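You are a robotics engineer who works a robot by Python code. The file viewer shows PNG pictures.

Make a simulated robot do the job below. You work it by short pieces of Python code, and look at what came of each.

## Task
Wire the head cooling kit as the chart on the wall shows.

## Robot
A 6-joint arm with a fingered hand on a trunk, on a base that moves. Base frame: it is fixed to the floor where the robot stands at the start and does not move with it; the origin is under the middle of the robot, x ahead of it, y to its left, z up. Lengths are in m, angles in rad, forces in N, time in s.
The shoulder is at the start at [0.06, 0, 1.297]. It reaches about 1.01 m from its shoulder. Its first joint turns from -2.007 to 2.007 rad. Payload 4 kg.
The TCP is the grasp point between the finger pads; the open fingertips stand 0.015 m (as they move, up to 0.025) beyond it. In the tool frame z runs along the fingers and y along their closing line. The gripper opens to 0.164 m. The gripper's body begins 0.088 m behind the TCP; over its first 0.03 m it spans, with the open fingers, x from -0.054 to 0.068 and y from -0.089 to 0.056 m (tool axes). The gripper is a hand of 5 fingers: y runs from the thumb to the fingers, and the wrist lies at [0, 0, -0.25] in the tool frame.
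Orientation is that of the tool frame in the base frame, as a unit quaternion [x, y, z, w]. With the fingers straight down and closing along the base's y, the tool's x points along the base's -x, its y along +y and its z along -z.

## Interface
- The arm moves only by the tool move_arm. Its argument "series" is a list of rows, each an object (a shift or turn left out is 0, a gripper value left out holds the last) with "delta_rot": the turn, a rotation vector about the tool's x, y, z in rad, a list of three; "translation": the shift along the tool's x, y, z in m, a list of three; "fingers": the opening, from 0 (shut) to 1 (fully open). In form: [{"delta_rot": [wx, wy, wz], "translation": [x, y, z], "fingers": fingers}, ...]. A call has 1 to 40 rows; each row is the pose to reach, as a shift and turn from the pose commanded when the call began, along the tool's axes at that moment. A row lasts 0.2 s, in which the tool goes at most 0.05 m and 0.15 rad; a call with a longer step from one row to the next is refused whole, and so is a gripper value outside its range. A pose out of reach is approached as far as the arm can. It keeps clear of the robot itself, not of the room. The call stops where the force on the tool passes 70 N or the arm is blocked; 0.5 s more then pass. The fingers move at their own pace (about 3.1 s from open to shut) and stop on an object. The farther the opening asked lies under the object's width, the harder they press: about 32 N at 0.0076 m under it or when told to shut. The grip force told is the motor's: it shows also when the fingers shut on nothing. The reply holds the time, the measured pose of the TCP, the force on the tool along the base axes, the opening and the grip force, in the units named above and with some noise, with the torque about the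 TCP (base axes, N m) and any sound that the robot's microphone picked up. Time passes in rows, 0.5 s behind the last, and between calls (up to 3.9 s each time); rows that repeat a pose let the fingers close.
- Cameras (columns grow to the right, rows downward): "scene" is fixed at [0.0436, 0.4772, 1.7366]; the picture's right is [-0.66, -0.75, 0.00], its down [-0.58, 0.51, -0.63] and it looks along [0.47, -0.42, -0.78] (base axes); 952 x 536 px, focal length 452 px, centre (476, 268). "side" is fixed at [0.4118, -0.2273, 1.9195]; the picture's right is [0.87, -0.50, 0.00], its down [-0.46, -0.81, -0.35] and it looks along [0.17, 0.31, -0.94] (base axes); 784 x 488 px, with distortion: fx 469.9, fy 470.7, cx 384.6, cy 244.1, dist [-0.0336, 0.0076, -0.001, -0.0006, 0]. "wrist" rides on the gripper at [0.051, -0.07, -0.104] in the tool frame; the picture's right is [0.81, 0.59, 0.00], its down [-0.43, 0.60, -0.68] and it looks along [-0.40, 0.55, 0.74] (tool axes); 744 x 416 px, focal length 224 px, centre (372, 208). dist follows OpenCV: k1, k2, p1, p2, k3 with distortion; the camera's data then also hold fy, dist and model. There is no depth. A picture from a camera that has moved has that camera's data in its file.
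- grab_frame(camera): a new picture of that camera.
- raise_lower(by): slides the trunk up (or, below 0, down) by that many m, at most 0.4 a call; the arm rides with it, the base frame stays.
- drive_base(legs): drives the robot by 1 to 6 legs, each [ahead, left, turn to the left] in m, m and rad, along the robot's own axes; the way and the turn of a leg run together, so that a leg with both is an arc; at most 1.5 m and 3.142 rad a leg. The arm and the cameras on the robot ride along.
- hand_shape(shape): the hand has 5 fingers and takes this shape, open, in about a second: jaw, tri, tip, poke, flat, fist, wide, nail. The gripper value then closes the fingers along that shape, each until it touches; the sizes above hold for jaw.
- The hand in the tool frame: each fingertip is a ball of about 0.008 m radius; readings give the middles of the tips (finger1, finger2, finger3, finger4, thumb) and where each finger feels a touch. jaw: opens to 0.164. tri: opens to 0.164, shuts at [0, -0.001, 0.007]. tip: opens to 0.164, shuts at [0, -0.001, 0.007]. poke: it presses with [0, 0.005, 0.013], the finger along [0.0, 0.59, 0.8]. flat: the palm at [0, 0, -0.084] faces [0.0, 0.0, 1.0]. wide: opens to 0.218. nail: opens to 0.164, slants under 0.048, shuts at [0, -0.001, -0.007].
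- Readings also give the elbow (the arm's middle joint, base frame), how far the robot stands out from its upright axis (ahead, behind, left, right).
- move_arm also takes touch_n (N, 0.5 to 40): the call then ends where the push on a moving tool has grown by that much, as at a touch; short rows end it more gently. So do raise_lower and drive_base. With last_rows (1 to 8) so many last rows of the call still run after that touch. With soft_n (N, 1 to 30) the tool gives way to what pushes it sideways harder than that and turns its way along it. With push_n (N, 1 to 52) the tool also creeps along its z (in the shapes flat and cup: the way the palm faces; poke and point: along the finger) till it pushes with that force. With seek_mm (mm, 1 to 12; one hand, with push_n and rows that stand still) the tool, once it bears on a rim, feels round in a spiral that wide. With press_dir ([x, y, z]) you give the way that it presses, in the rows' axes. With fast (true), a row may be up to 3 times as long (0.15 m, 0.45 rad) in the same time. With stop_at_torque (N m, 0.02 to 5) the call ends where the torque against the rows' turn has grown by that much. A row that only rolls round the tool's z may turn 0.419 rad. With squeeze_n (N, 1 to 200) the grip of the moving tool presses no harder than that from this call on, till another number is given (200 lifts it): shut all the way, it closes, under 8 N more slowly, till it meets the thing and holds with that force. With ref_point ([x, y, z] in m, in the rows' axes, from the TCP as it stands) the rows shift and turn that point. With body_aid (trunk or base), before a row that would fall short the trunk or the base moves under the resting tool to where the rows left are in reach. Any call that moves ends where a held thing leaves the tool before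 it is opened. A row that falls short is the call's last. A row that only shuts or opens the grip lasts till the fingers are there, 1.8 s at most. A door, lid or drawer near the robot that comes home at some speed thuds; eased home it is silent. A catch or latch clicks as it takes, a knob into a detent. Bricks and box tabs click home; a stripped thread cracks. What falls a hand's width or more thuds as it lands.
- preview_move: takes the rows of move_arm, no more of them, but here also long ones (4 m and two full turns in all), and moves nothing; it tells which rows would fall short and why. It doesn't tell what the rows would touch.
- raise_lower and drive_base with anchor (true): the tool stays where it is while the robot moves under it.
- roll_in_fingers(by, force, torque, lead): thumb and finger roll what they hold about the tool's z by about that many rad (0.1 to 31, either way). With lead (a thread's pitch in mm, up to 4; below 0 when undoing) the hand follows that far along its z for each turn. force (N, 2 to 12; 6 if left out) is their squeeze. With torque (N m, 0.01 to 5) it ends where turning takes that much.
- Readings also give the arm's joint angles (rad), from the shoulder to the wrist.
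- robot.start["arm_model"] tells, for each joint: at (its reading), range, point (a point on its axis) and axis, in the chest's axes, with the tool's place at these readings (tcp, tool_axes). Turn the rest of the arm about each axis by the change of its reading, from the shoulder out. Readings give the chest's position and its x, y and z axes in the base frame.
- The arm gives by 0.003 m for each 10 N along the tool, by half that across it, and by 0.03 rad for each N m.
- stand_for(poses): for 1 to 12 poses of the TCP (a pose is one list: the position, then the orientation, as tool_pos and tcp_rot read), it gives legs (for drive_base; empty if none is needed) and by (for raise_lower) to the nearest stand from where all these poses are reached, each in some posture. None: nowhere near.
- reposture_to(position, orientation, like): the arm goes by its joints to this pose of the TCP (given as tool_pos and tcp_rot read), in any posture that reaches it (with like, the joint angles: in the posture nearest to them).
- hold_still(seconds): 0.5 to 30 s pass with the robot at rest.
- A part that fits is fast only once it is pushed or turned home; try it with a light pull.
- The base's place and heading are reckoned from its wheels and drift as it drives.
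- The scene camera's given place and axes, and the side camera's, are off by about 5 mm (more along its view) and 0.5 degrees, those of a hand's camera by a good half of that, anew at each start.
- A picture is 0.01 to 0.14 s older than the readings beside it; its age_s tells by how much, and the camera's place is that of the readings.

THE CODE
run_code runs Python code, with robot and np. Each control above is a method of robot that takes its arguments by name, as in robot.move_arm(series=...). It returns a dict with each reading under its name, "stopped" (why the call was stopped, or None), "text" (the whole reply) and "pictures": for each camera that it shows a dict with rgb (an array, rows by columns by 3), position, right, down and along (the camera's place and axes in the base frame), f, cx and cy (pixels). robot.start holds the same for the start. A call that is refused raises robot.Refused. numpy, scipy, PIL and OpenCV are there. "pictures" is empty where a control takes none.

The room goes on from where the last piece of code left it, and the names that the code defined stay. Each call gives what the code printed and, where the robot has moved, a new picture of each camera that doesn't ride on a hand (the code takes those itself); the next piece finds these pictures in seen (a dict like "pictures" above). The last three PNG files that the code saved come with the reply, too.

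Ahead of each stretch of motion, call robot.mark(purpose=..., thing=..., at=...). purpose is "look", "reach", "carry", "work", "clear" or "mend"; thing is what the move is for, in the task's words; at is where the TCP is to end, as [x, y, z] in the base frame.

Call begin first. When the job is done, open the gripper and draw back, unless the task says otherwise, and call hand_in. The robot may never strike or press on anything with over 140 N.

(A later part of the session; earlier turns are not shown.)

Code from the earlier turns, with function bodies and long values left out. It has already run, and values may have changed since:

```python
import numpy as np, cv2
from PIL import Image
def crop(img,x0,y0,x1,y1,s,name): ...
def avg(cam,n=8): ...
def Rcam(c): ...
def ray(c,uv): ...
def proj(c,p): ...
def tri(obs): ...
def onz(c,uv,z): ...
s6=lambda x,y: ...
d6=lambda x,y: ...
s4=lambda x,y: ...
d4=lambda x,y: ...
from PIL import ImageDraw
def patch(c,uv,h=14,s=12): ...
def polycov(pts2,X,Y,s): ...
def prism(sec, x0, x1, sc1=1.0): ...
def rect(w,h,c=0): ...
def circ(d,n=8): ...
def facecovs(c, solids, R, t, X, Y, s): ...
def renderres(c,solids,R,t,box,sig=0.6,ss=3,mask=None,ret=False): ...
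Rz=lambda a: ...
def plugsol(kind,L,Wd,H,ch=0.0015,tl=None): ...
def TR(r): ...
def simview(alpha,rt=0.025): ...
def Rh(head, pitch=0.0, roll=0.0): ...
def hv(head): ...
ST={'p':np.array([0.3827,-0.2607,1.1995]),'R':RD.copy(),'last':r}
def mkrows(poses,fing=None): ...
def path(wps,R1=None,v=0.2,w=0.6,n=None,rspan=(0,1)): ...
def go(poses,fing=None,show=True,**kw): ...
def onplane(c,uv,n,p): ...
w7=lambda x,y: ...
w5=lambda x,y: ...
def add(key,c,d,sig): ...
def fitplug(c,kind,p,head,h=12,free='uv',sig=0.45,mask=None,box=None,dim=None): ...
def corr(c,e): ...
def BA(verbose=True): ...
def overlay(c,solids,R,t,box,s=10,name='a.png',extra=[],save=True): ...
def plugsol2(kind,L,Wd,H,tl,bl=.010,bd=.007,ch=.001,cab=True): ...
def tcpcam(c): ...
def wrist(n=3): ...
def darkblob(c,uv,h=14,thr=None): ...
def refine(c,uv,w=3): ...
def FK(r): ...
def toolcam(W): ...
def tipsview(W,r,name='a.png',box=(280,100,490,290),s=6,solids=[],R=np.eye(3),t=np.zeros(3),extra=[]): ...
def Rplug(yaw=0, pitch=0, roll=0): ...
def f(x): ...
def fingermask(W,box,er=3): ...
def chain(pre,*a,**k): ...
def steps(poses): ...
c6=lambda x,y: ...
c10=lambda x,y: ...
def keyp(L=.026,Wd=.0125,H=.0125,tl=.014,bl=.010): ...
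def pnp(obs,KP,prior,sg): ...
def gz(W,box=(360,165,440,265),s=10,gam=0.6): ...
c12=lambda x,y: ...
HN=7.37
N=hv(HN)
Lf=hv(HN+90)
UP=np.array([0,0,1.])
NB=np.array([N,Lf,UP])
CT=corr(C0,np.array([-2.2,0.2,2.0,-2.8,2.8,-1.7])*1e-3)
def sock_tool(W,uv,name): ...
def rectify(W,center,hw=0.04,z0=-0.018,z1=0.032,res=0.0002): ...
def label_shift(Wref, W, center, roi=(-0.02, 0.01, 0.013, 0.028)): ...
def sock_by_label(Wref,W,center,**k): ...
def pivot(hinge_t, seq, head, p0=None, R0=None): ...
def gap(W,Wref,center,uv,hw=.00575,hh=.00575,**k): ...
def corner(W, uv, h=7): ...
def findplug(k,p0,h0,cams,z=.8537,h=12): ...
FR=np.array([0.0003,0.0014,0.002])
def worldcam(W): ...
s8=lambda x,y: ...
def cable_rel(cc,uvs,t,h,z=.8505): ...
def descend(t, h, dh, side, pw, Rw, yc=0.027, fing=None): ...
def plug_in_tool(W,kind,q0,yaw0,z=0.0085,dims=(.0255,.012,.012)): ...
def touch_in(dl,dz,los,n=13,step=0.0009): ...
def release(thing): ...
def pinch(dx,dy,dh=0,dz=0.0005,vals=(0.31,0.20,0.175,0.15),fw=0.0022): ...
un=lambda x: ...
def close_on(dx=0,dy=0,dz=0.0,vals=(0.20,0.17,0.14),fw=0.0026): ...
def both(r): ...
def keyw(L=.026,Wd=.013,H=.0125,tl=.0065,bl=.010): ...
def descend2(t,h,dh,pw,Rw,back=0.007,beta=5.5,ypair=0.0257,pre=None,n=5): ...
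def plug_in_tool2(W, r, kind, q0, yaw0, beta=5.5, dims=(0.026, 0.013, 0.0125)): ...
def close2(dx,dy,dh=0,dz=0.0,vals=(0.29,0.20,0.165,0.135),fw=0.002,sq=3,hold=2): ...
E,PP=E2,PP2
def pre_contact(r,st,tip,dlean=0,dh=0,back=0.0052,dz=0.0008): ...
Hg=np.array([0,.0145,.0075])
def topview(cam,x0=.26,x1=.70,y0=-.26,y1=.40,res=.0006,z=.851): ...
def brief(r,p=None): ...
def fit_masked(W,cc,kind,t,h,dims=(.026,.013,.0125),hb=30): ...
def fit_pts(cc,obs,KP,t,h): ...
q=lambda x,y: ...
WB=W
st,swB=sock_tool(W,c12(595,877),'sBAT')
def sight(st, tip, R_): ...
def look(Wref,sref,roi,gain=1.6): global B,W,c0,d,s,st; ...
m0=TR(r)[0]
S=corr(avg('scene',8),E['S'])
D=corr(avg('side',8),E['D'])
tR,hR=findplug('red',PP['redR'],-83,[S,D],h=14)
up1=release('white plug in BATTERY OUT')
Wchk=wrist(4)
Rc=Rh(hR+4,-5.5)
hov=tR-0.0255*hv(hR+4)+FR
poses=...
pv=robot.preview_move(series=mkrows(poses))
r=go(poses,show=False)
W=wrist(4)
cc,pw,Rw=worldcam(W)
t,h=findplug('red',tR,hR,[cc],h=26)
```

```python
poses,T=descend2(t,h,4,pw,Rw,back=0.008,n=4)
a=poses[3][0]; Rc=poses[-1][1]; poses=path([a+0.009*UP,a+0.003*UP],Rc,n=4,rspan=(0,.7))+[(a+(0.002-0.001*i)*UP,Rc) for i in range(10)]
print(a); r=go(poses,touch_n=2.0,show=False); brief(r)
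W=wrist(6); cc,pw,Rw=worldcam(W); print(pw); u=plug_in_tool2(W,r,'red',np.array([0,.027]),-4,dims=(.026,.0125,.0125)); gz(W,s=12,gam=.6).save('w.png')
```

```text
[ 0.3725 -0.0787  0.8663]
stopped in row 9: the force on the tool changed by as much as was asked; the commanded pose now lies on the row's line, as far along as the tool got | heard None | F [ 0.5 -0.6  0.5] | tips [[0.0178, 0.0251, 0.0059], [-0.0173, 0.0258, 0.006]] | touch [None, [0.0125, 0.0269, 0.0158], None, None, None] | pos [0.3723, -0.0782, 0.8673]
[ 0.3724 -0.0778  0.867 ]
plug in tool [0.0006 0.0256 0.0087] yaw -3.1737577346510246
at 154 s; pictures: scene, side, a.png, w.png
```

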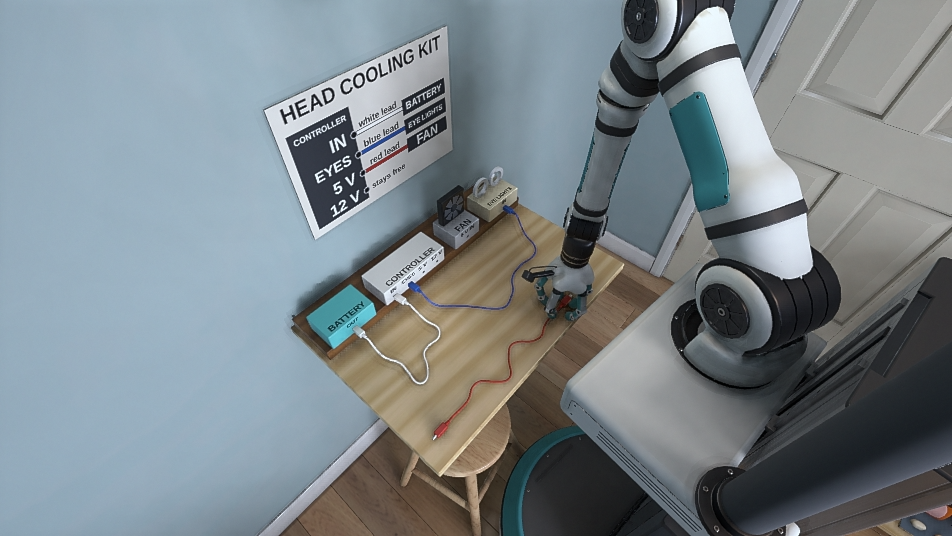

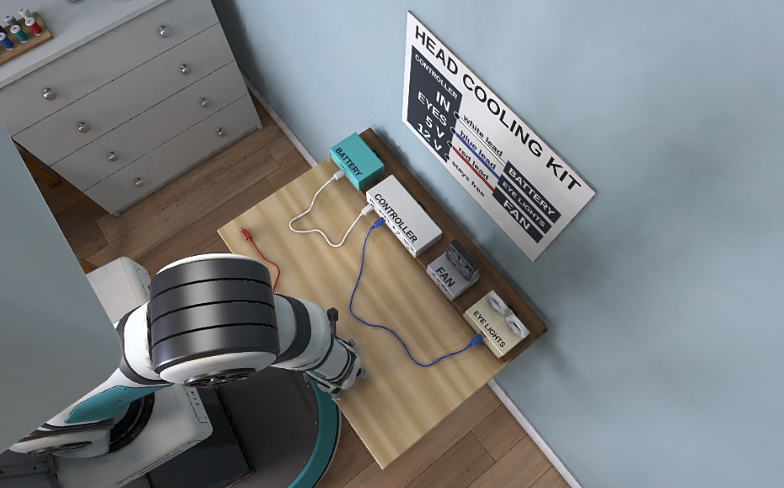

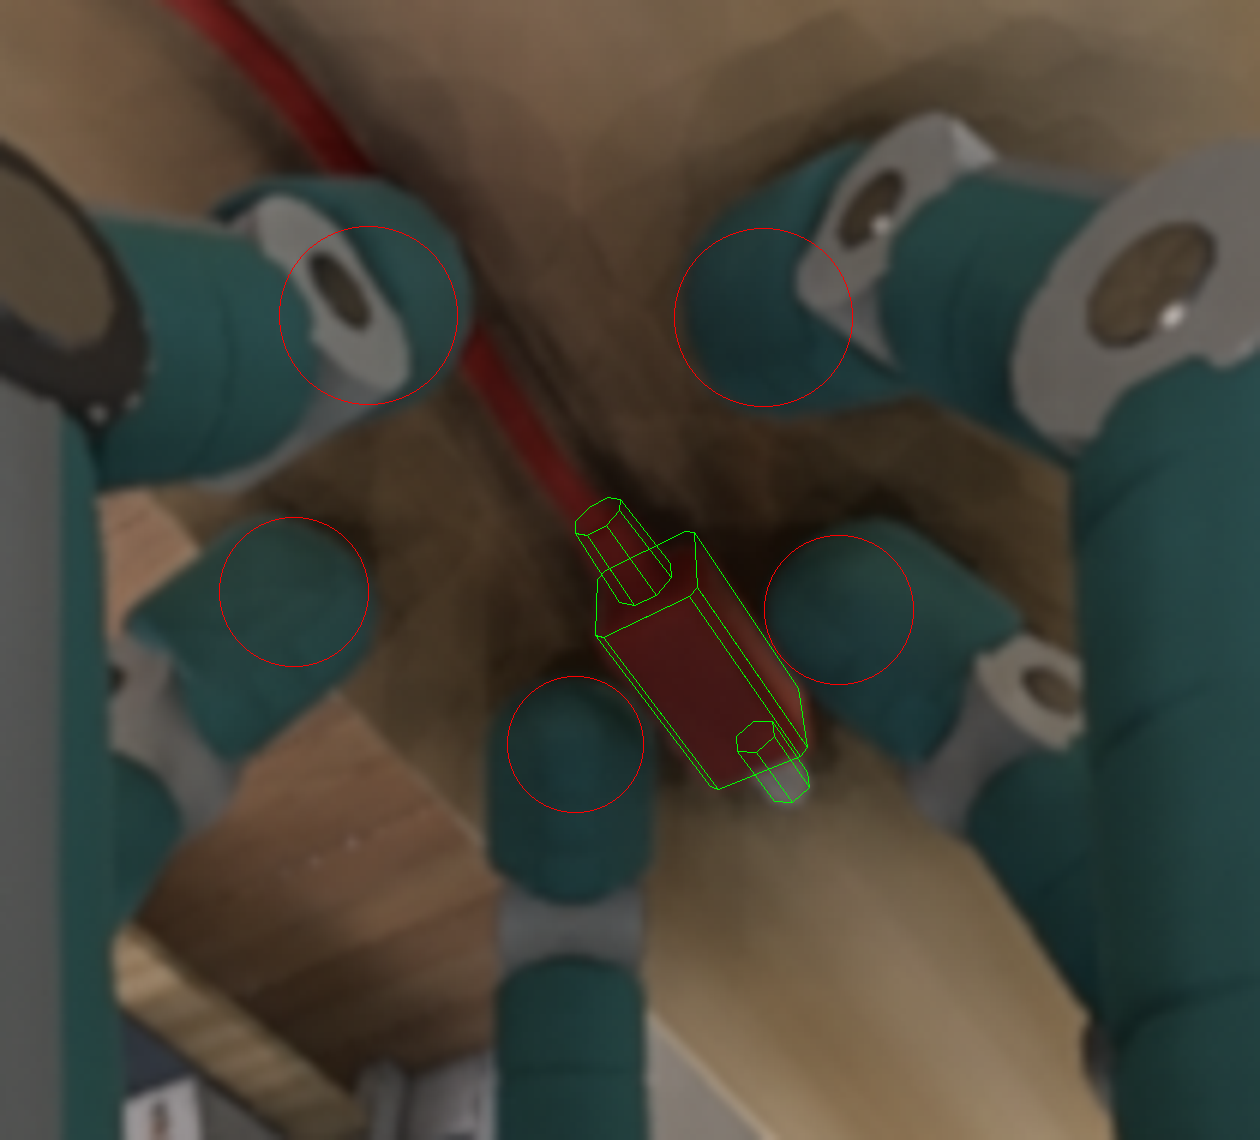

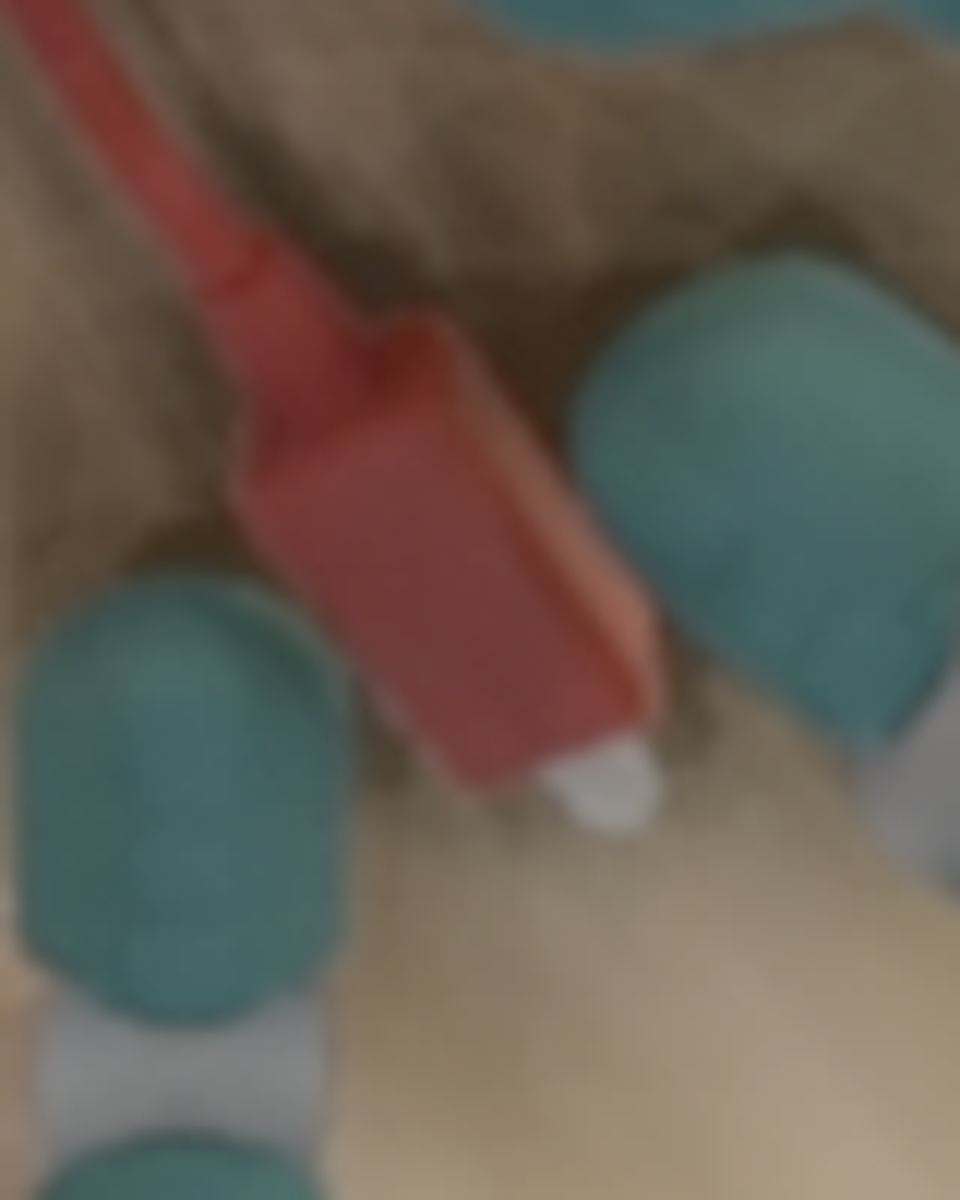

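```python
r=close2(0.0005,-0.0003,-1.5,vals=(0.28,0.20,0.165,0.135)); print(both(r))
W=wrist(4); gz(W,s=12,gam=.6).save('w.png')
```

```text
time_s: 157.2
tool_pos: [0.3731, -0.0789, 0.8671]
tcp_rot: [0.997, 0.067, -0.009, -0.048]
force: [0.3, -0.1, 0.7]
mean force: [0.14, -0.15, 0.28]
torque: [-0.04, 0.0, 0.0]
width: 0.0301
finger_force: 3.0
shape: jaw
fingertips: [[0.0173, -0.0064, 0.0054], [0.0134, 0.0152, 0.0053], [-0.0138, 0.0159, 0.005], [-0.0165, -0.0059, 0.005], [-0.0003, -0.0212, 0.006]]
touch: [-, [0.0066, 0.0156, 0.0051], [-0.0069, 0.0162, 0.0051], -, -]
joint angles: [0.316, 0.787, 0.0, 2.309, 0.714, 0.127, 0.408]
elbow: [0.3257, -0.0853, 1.5168]
joints allow a turn about the tool's z of: [2.618, -3.491]
trunk travel left (down, up): [-0.825, 0.165]
robot x, y, heading: [0.0018, -0.0023, -0.0]
stands out: [0.439, 0.308, 0.308, 0.308]
chest position: [0.0003, 0.0003, 1.297]
chest axes: [[1.0, 0.0, -0.0013], [0.0, 1.0, -0.0003], [0.0013, 0.0003, 1.0]]
cmd err mm [-0.424   0.8416  0.3   ] rot err deg [-0.0323  0.6608 -0.0742]
True
at 158 s; pictures: scene, side, w.png
```

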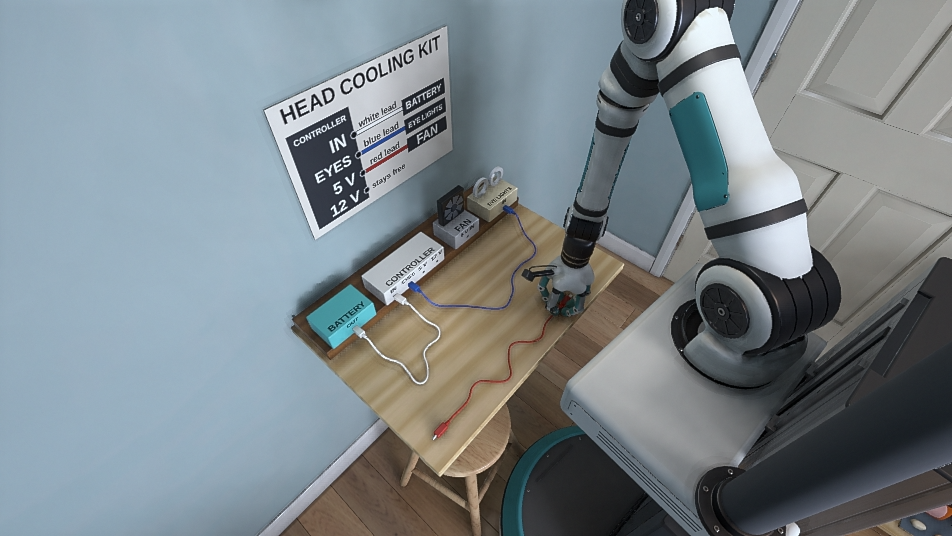

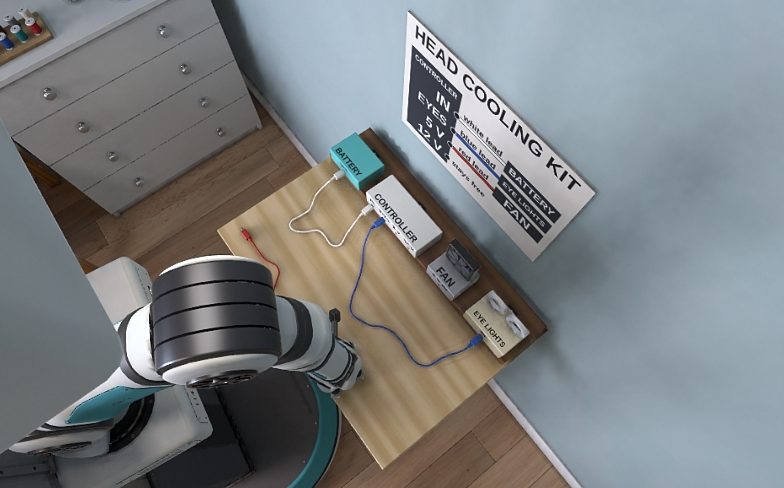

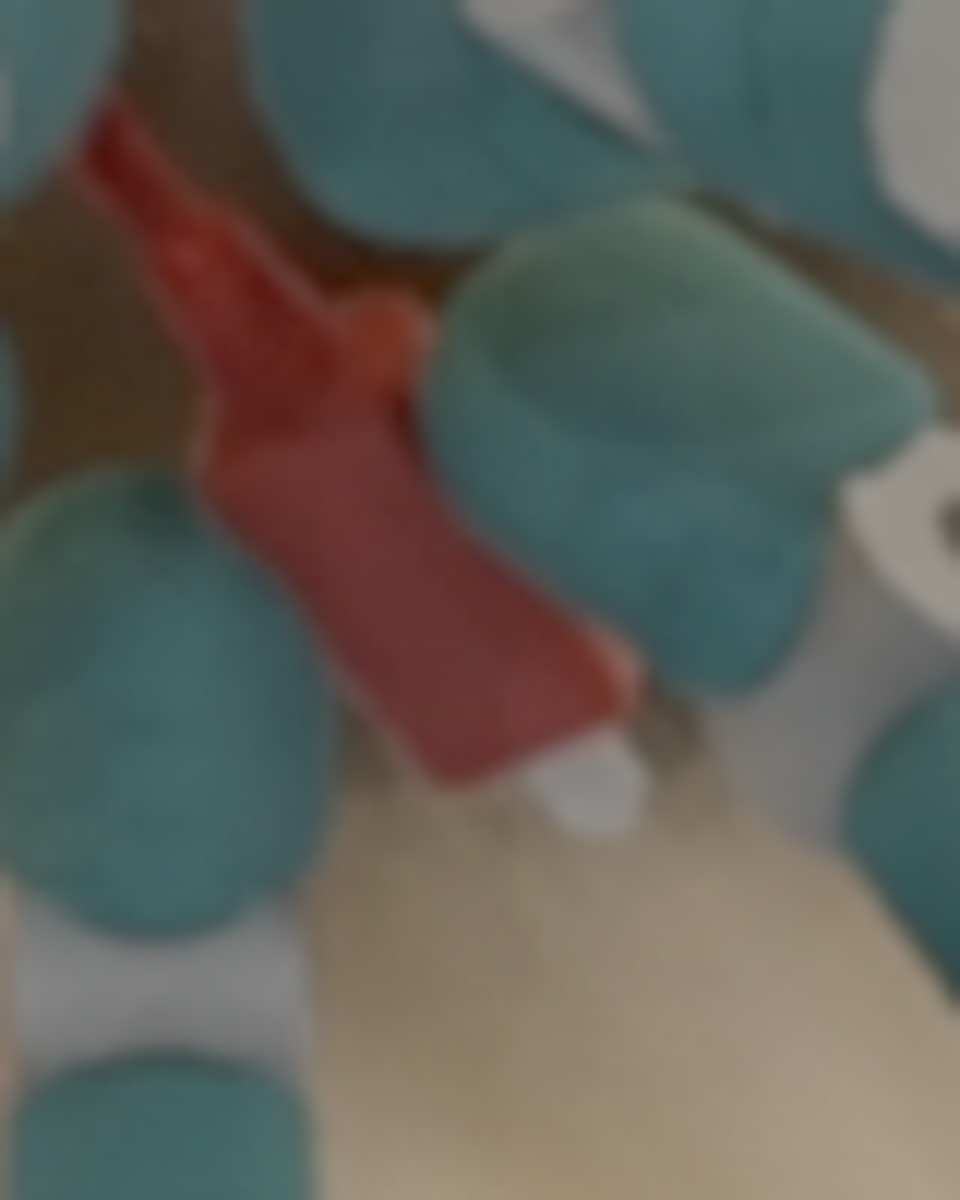

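```python
Rg=Rh(HN+2,7.5); tipg=np.array([0,.0465,.006])
goalF=PP['sFAN']-0.014*N+0.005*Lf+0.002*UP-Rg@tipg+FR; print(goalF)
robot.mark(purpose='carry',thing='red plug to the FAN',at=goalF.tolist())
p=ST['p'].copy()
pre=[(p+z*UP,ST['R']) for z in (0.002,0.006,0.013)]
posesF=chain(pre,[p+np.array([0.012,-0.008,0.035]),np.array([0.45,-0.10,0.93]),np.array([0.525,-0.075,0.925]),goalF-0.03*N+0.006*UP,goalF],Rg,n=21,rspan=(0.18,0.93)); print(steps(posesF))
k=15; print(posesF[k-1][0],np.degrees(np.arctan2(posesF[k-1][1][1,1],posesF[k-1][1][0,1])))
r=go(posesF[:k],show=False); brief(r)
D=corr(avg('side',4),E['D']); topview(D).save('a.png')
```

```text
[ 0.5997 -0.042   0.8995]
(np.float64(0.0183146335646134), np.float64(0.136360197475558))
[ 0.5075 -0.0832  0.927 ] -33.80319781993142
None | heard None | F [ 0.1 -0.5  0.1] | tips [[0.0134, 0.0152, 0.0053], [-0.014, 0.0148, 0.0038]] | touch [None, [0.0075, 0.015, 0.005], [-0.0074, 0.015, 0.0054], None, None] | pos [0.5073, -0.0839, 0.9238]
at 162 s; pictures: scene, side, a.png
```

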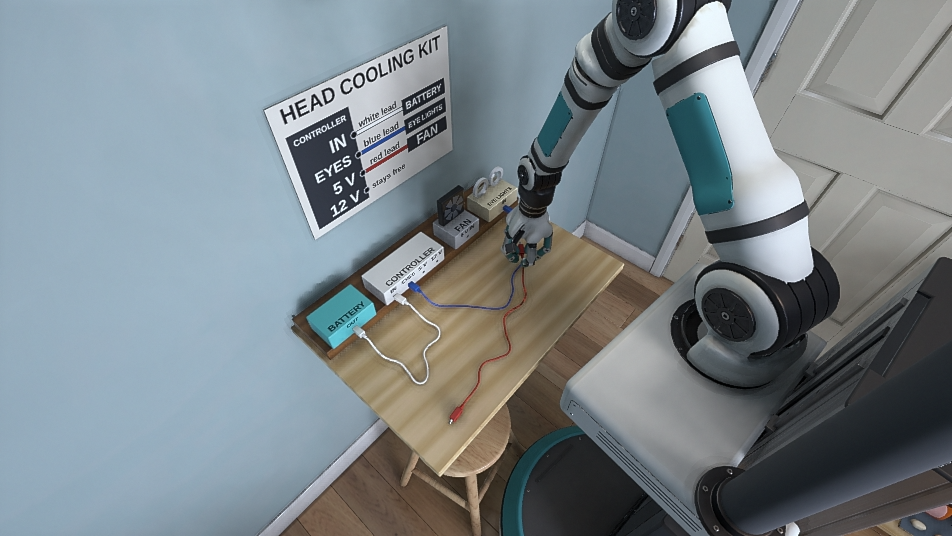

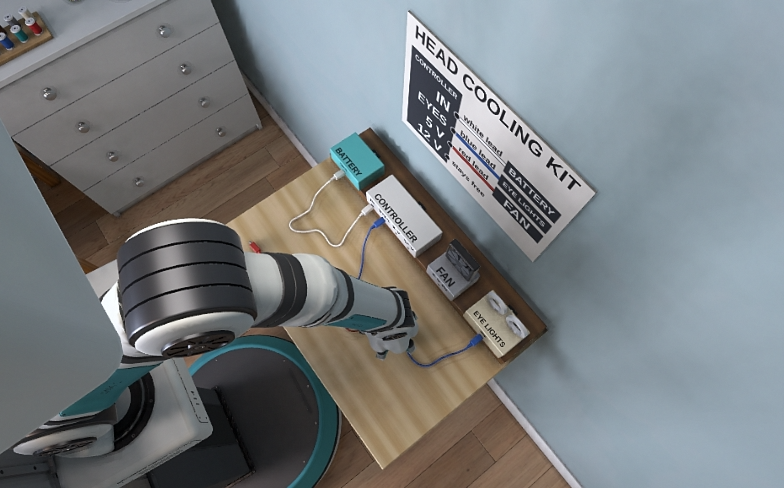

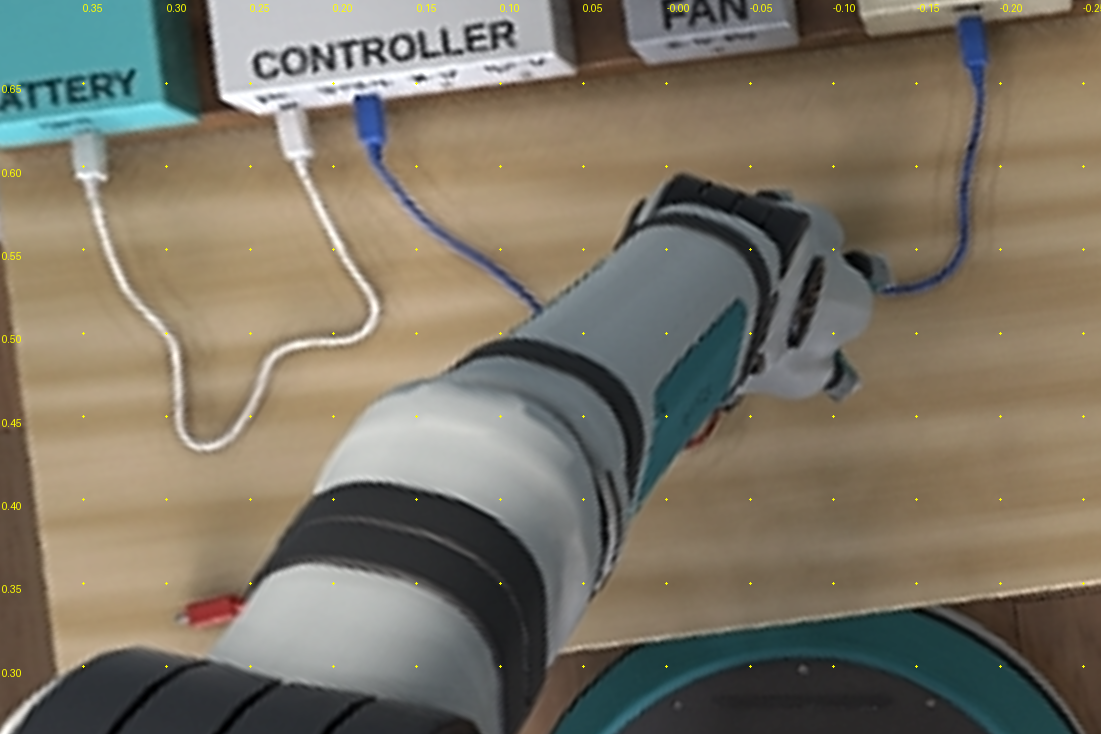

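```python
poses=path([np.array([0.55,-0.058,0.915]),goalF-0.02*N+0.004*UP,goalF],Rg,n=9,rspan=(0,0.85)); print(steps(poses))
r=go(poses,show=False); brief(r); print(r['width'],r['finger_force'])
W=wrist(10); WF=W; gz(W,s=12,gam=.7).save('w.png'); Image.fromarray(W['rgb']).resize((1488,832),Image.BICUBIC).save('wf.png')
```

```text
(np.float64(0.01591696092189026), np.float64(0.1321713548080081))
None | heard None | F [ 0.1 -0.9  0. ] | tips [[0.0134, 0.0152, 0.0053], [-0.014, 0.0148, 0.0038]] | touch [None, [0.0072, 0.0149, 0.0047], [-0.0081, 0.0158, 0.0045], None, None] | pos [0.6, -0.042, 0.8986]
0.0299 2.9
at 167 s; pictures: scene, side, w.png, wf.png
```

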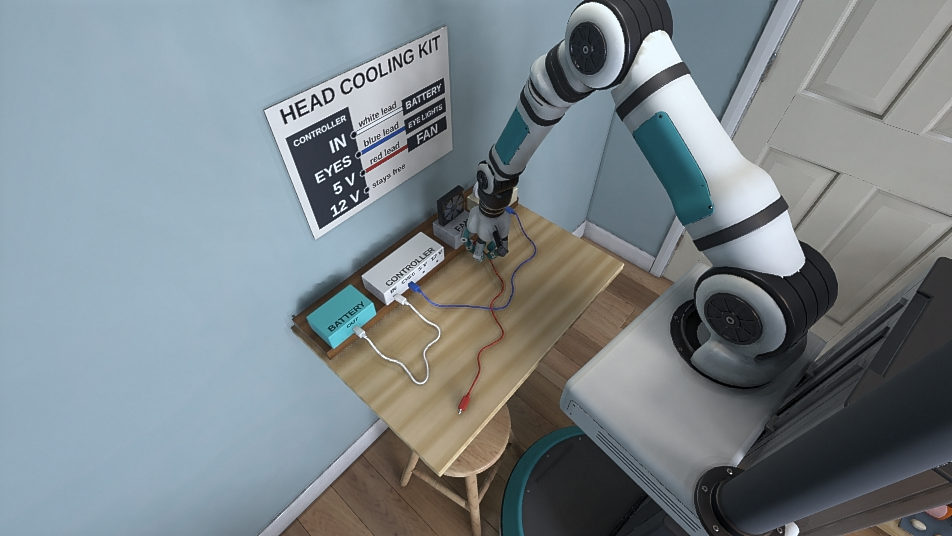

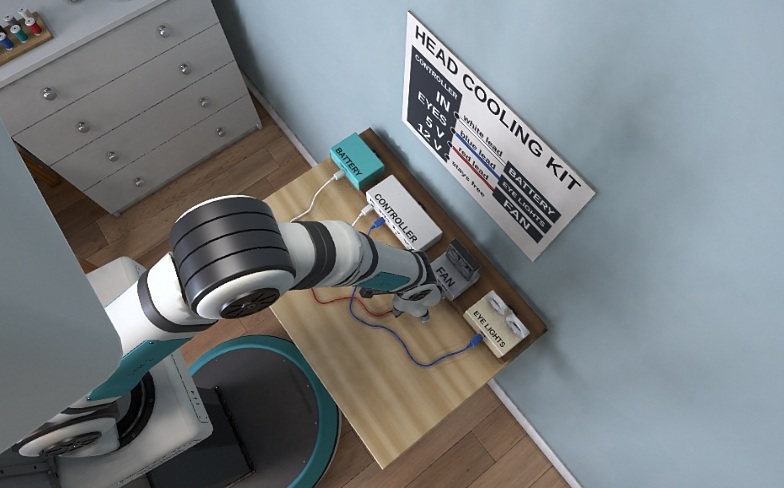

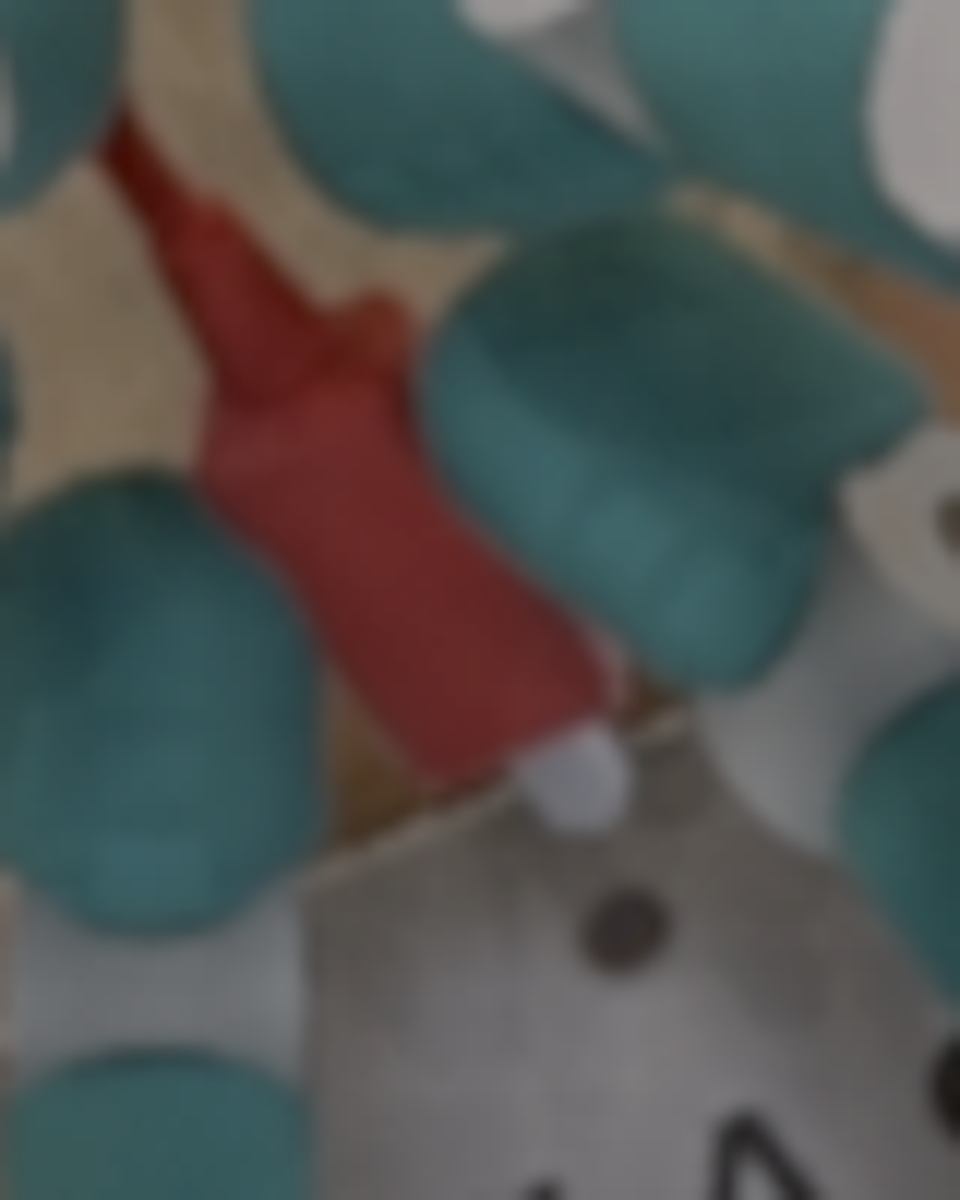

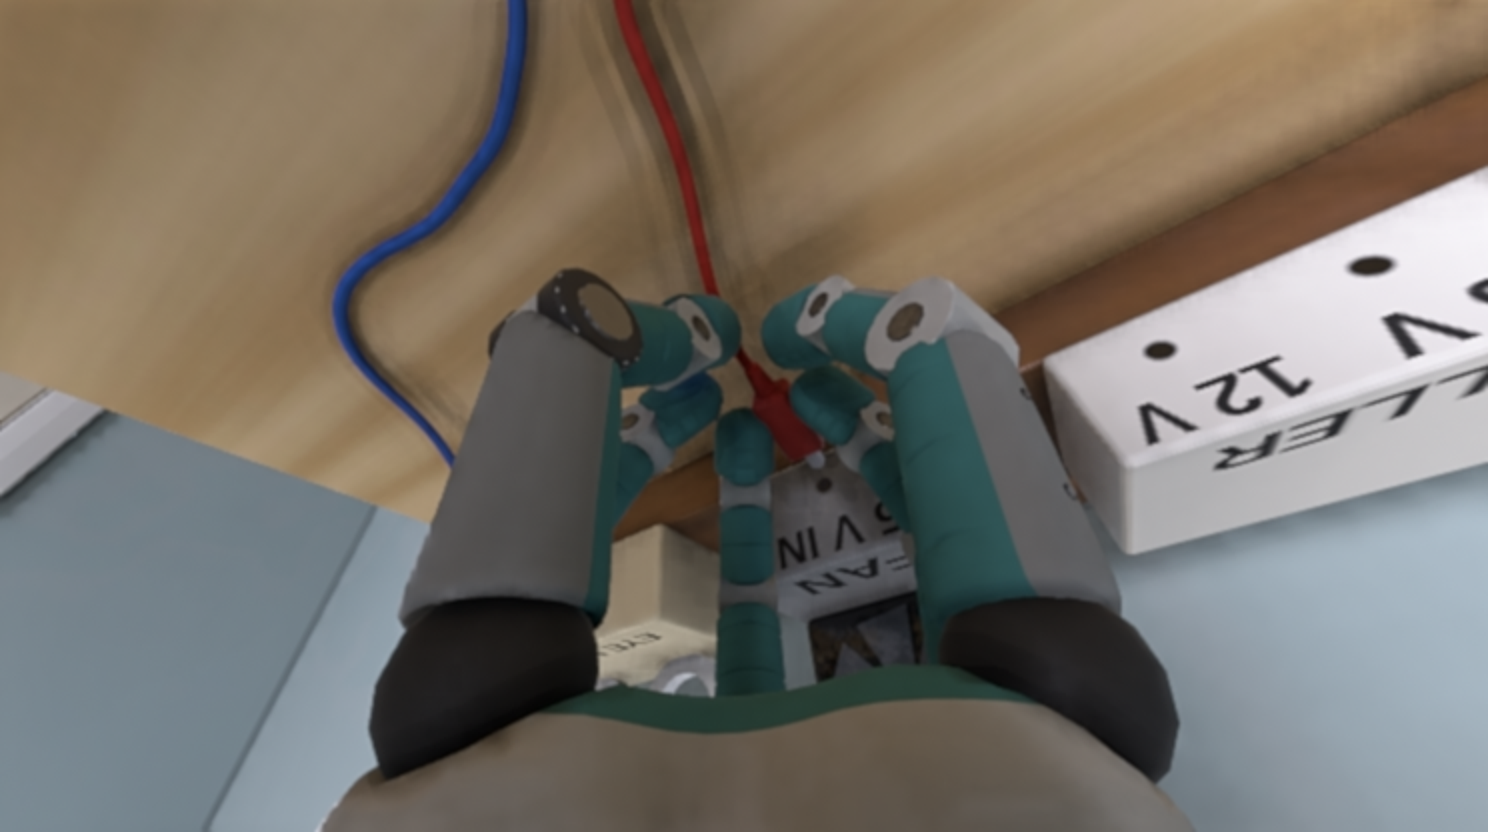

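```python
KR=keyp(.026,.0125,.0125,.0095,.010)
o={'ftf':(c12(437,788),.4),'rtf':(c12(205,470),.5),'rbn':(c12(385,299),.6),'boot':(c12(185,222),.8),'tip':(c12(586,794),.5),'ftn':(c12(612,715),.7)}
Rp,tp=pnp(o,KR,np.array([0,8.5,0,5,0]),np.array([.6,1.5,4,8,4]))
tip=Rp@KR['tip']+tp; R_=TR(r)[1]; ax=R_@Rp[:,0]
st,swF=sock_tool(W,c12(626,930),'sFAN'); print(st,NB@(swF-PP['sFAN']))
print('world pitch',np.degrees(np.arcsin(ax[2])),'head',np.degrees(np.arctan2(ax[1],ax[0])),'socket-tip',NB@R_@(st-tip)*1e3,'tip px',(proj(CT,tip)-[360,165])*12,'lean',np.degrees(np.arcsin(R_[2,1])))
def pinview(W,Rp,tp,st=None,box=(390,212,430,252),gain=2.0,name='a.png'):
    im=Image.fromarray(np.clip(W['rgb']*gain,0,255).astype(np.uint8)).crop(box).resize((960,960),Image.BICUBIC); dr=ImageDraw.Draw(im); a=np.linspace(0,2*np.pi,40)
    for x in(.013,.0225): dr.line([tuple((proj(CT,Rp@np.array([x,.00275*np.cos(k),.00275*np.sin(k)])+tp)-box[:2])*24) for k in a],fill='lime')
    if st is not None:
        R_=TR(ST['last'])[1]; dr.line([tuple((proj(CT,st+R_.T@(.003*np.cos(k)*Lf+.003*np.sin(k)*UP))-box[:2])*24) for k in a],fill='yellow')
    im.save(name)
pinview(W,Rp,tp,st)
Image.fromarray(np.clip(rectify(W,swF,hw=.03,z0=-.015,z1=.035,res=.00006)*1.8,0,255).astype(np.uint8)).save('b.png')
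```

```text
c mm [-0.8011 24.1108  9.0524] ypr [-2.8182  9.0001 -2.3418] sd [0.411  0.7831 0.8858 0.6814 1.1905 1.9391] tip [-0.0019  0.0463  0.0055] res [-1.  -0.1 -0.   1.4  0.  -2.9  1.1  0.9  1.   1.  -0.2 -0.8 -0.7  0.4 -0.7  0.5 -0.6]
[-0.007   0.0602  0.0068] [-0.      0.0008  0.0008]
world pitch 15.989616715762073 head 6.1038463973277555 socket-tip [14.0627 -4.7081  0.3775] tip px [592.0464 800.0042] lean 7.003198331916348
at 167 s; pictures: a.png, b.png
```

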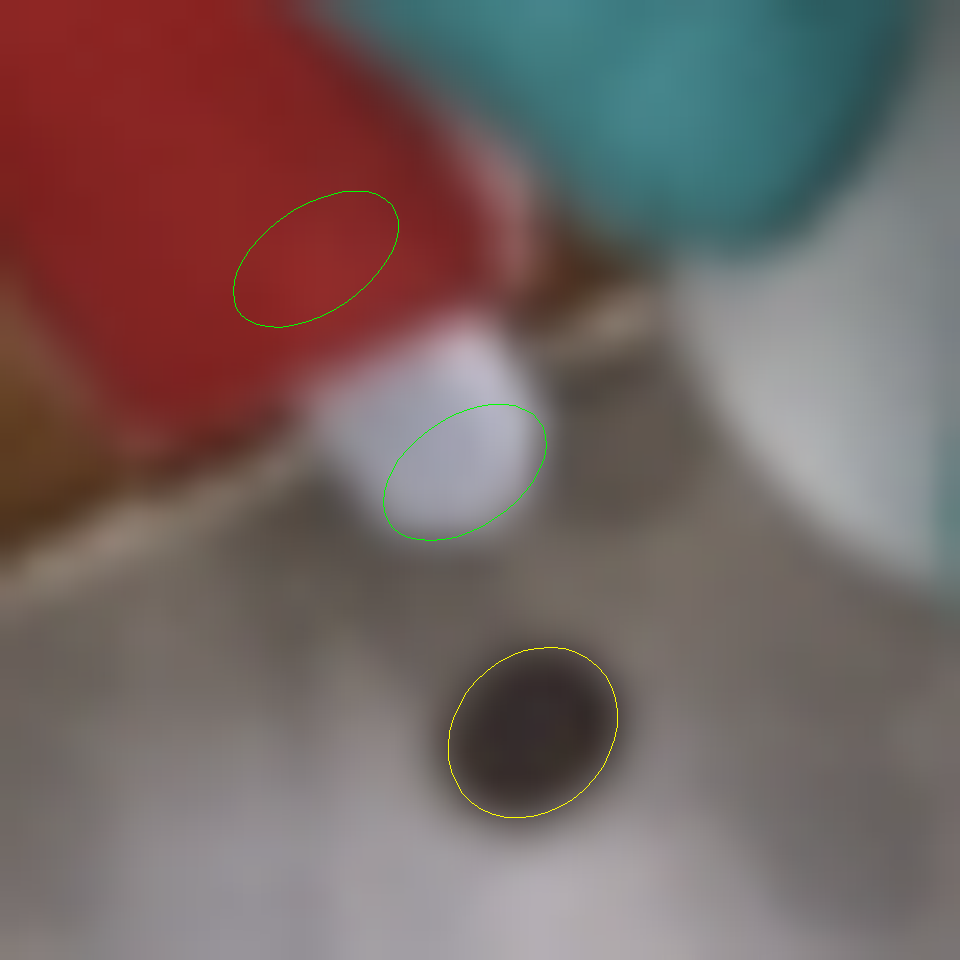

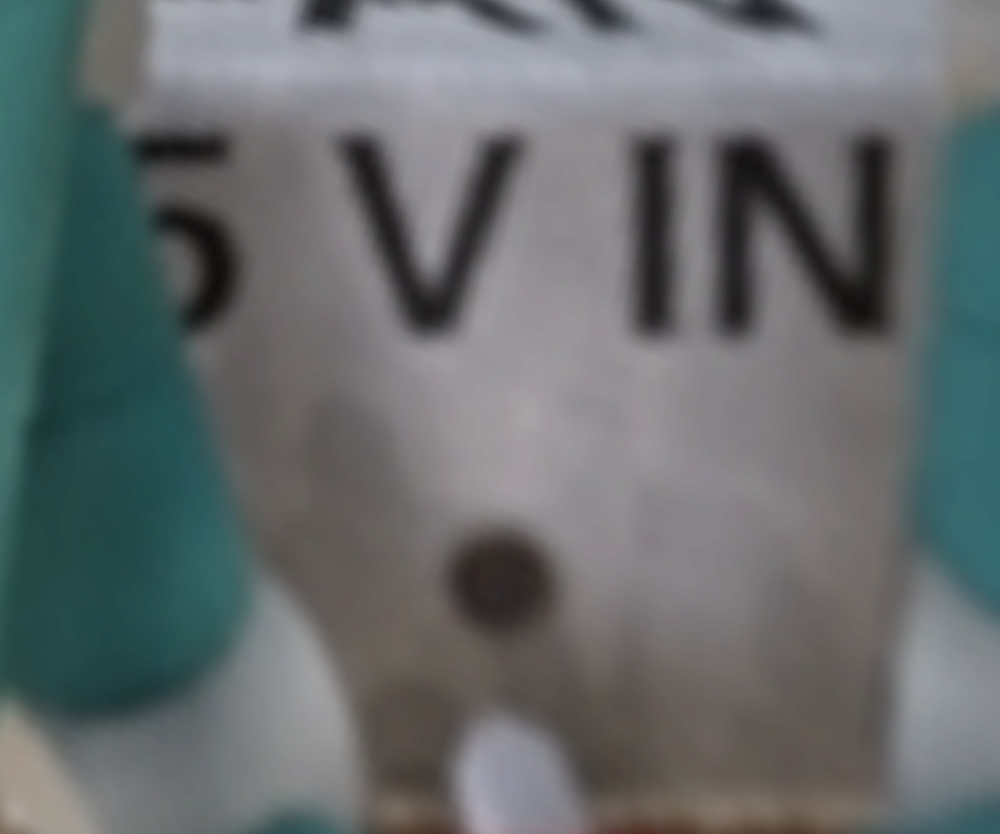

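```python
goal,Rg,los=pre_contact(r,st,tip,dlean=-1.0,dh=1.2,back=0.0058,dz=0.0005)
robot.mark(purpose='carry',thing='red plug into the FAN',at=goal.tolist())
r=go(path([goal],Rg,n=4),show=False); brief(r)
ROF=(-0.016,0.010,0.014,0.028)
W=wrist(8); st,d,s=sock_by_label(WF,W,swF,roi=ROF); R_=TR(r)[1]; print(st,d,s); sg=sight(st,tip,R_)
pinview(W,Rp,tp,st); c0=swF+NB.T@d; B=rectify(W,c0,hw=.015,z0=-.01,z1=.03,res=.00005)
```

```text
None | heard None | F [-0.3 -0.2 -0.4] | tips [[0.0134, 0.0152, 0.0053], [-0.014, 0.0148, 0.0038]] | touch [None, [0.0078, 0.0151, 0.0056], [-0.0066, 0.0142, 0.0052], None, None] | pos [0.6108, -0.0457, 0.902]
[-0.0028  0.0508  0.0093] [ 0.     -0.0014  0.0004] 0.97529763
gap 4.9  tip is left -1.0 up -0.3
at 169 s; pictures: scene, side, a.png
```

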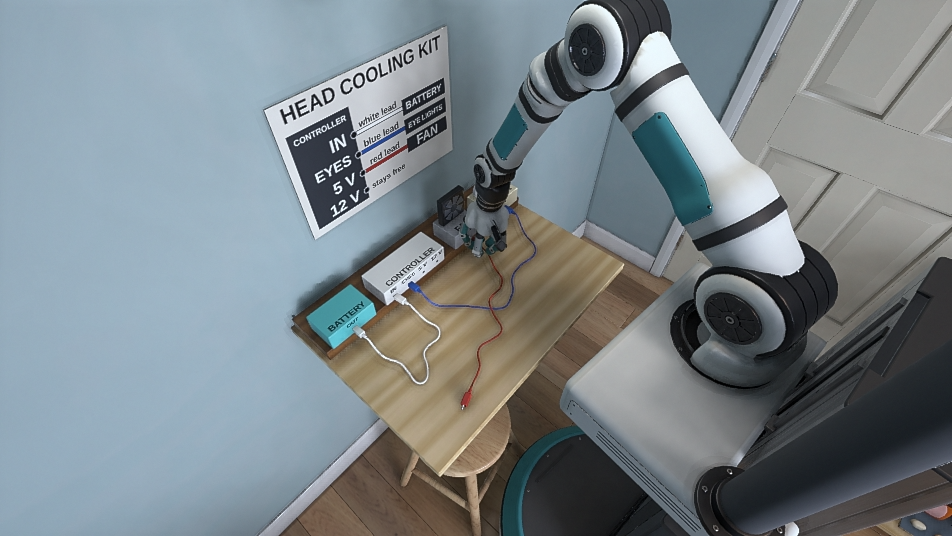

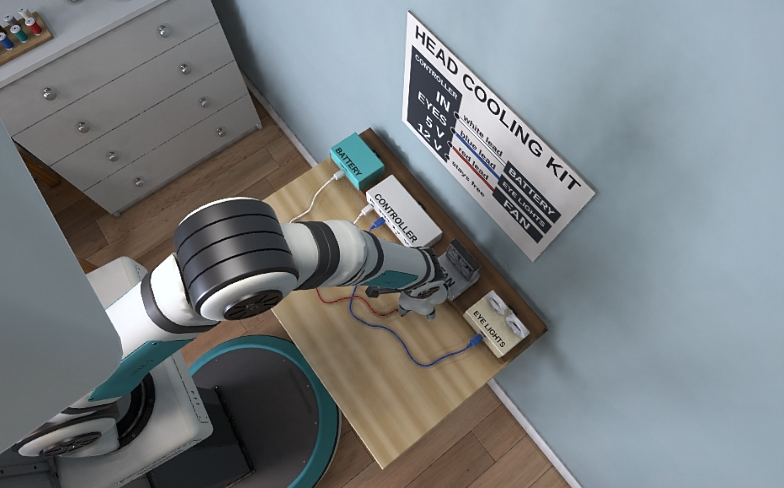

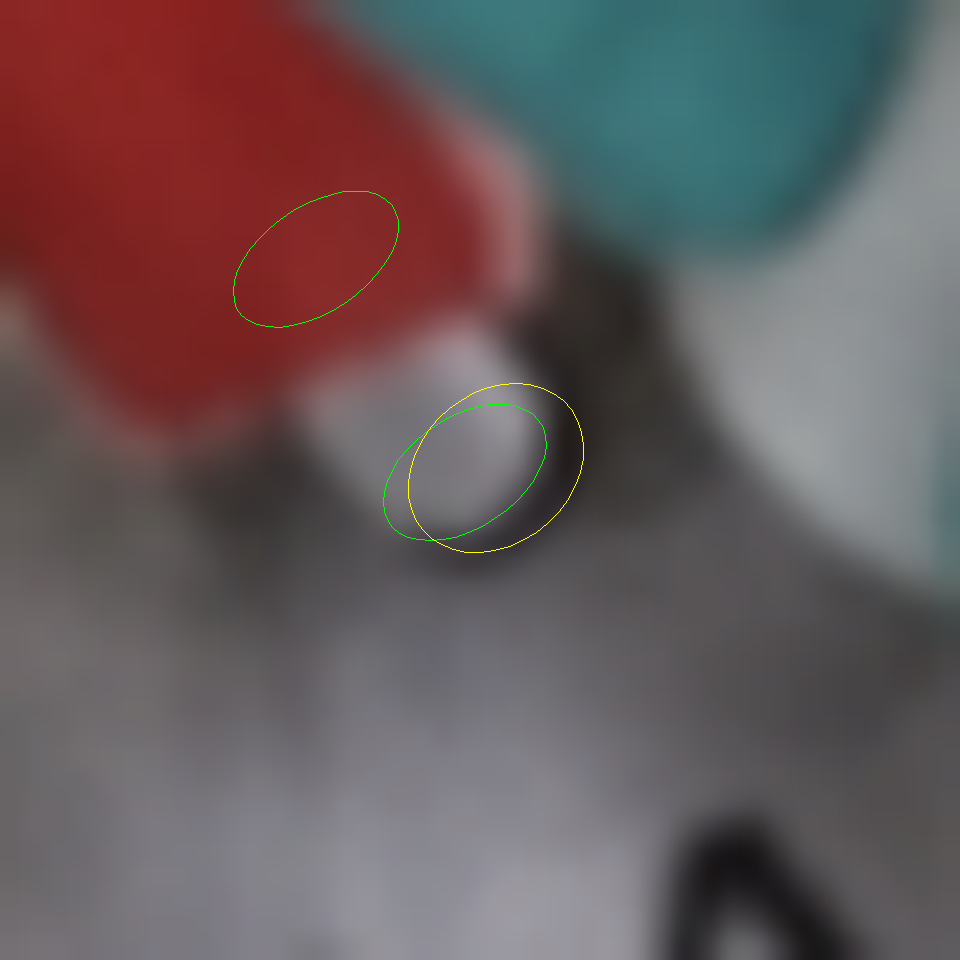

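```python
m0=TR(r)[0]
r=touch_in(0.0009,0.0005,los,n=12); print('moved',NB@(TR(r)[0]-m0)*1e3)
look(WF,swF,(-0.016,0.008,0.014,0.028),2.0); sight(st,tip,TR(r)[1]); pinview(W,Rp,tp,st)
```

```text
time_s: 173.6
tool_pos: [0.6169, -0.0458, 0.8969]
tcp_rot: [0.639, 0.767, 0.041, 0.033]
force: [0.1, 0.0, 0.0]
torque: [-0.01, 0.0, 0.02]
width: 0.0295
finger_force: 3.1
shape: jaw
fingertips: [[0.0173, -0.0064, 0.0054], [0.014, 0.015, 0.0055], [-0.0126, 0.0132, 0.005], [-0.0174, -0.0049, 0.0049], [0.0002, -0.0201, 0.0055]]
touch: [-, [0.0075, 0.0148, 0.0051], [-0.0072, 0.0128, 0.0055], -, -]
joint angles: [0.098, 0.908, 0.0, 1.731, 0.084, 0.4, -0.356]
elbow: [0.3585, -0.0278, 1.4833]
joints allow a turn about the tool's z of: [3.316, -2.618]
trunk travel left (down, up): [-0.825, 0.165]
robot x, y, heading: [0.0018, -0.0023, -0.0]
stands out: [0.673, 0.308, 0.308, 0.308]
chest position: [0.0025, 0.002, 1.2975]
chest axes: [[1.0, 0.0, -0.0019], [0.0, 1.0, -0.0006], [0.0019, 0.0006, 1.0]]
stopped in row 11: the force on the tool changed by as much as was asked; the commanded pose now lies on the row's line, as far along as the tool got
cmd err mm [-1.4592 -0.0821 -1.9653] rot err deg [-0.019   0.4702 -0.1602]
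moved [ 6.0368 -0.8817 -5.1   ]
socket in tool [-0.0019  0.045   0.0044] [ 0.     -0.0006  0.0012] 0.98 [583.6438 802.6858] pinch->socket [30.7172 -0.9699  4.1063] lean 6.0
gap -1.4  tip is left 0.6 up 0.0
at 174 s; pictures: scene, side, w.png, b.png, a.png
```

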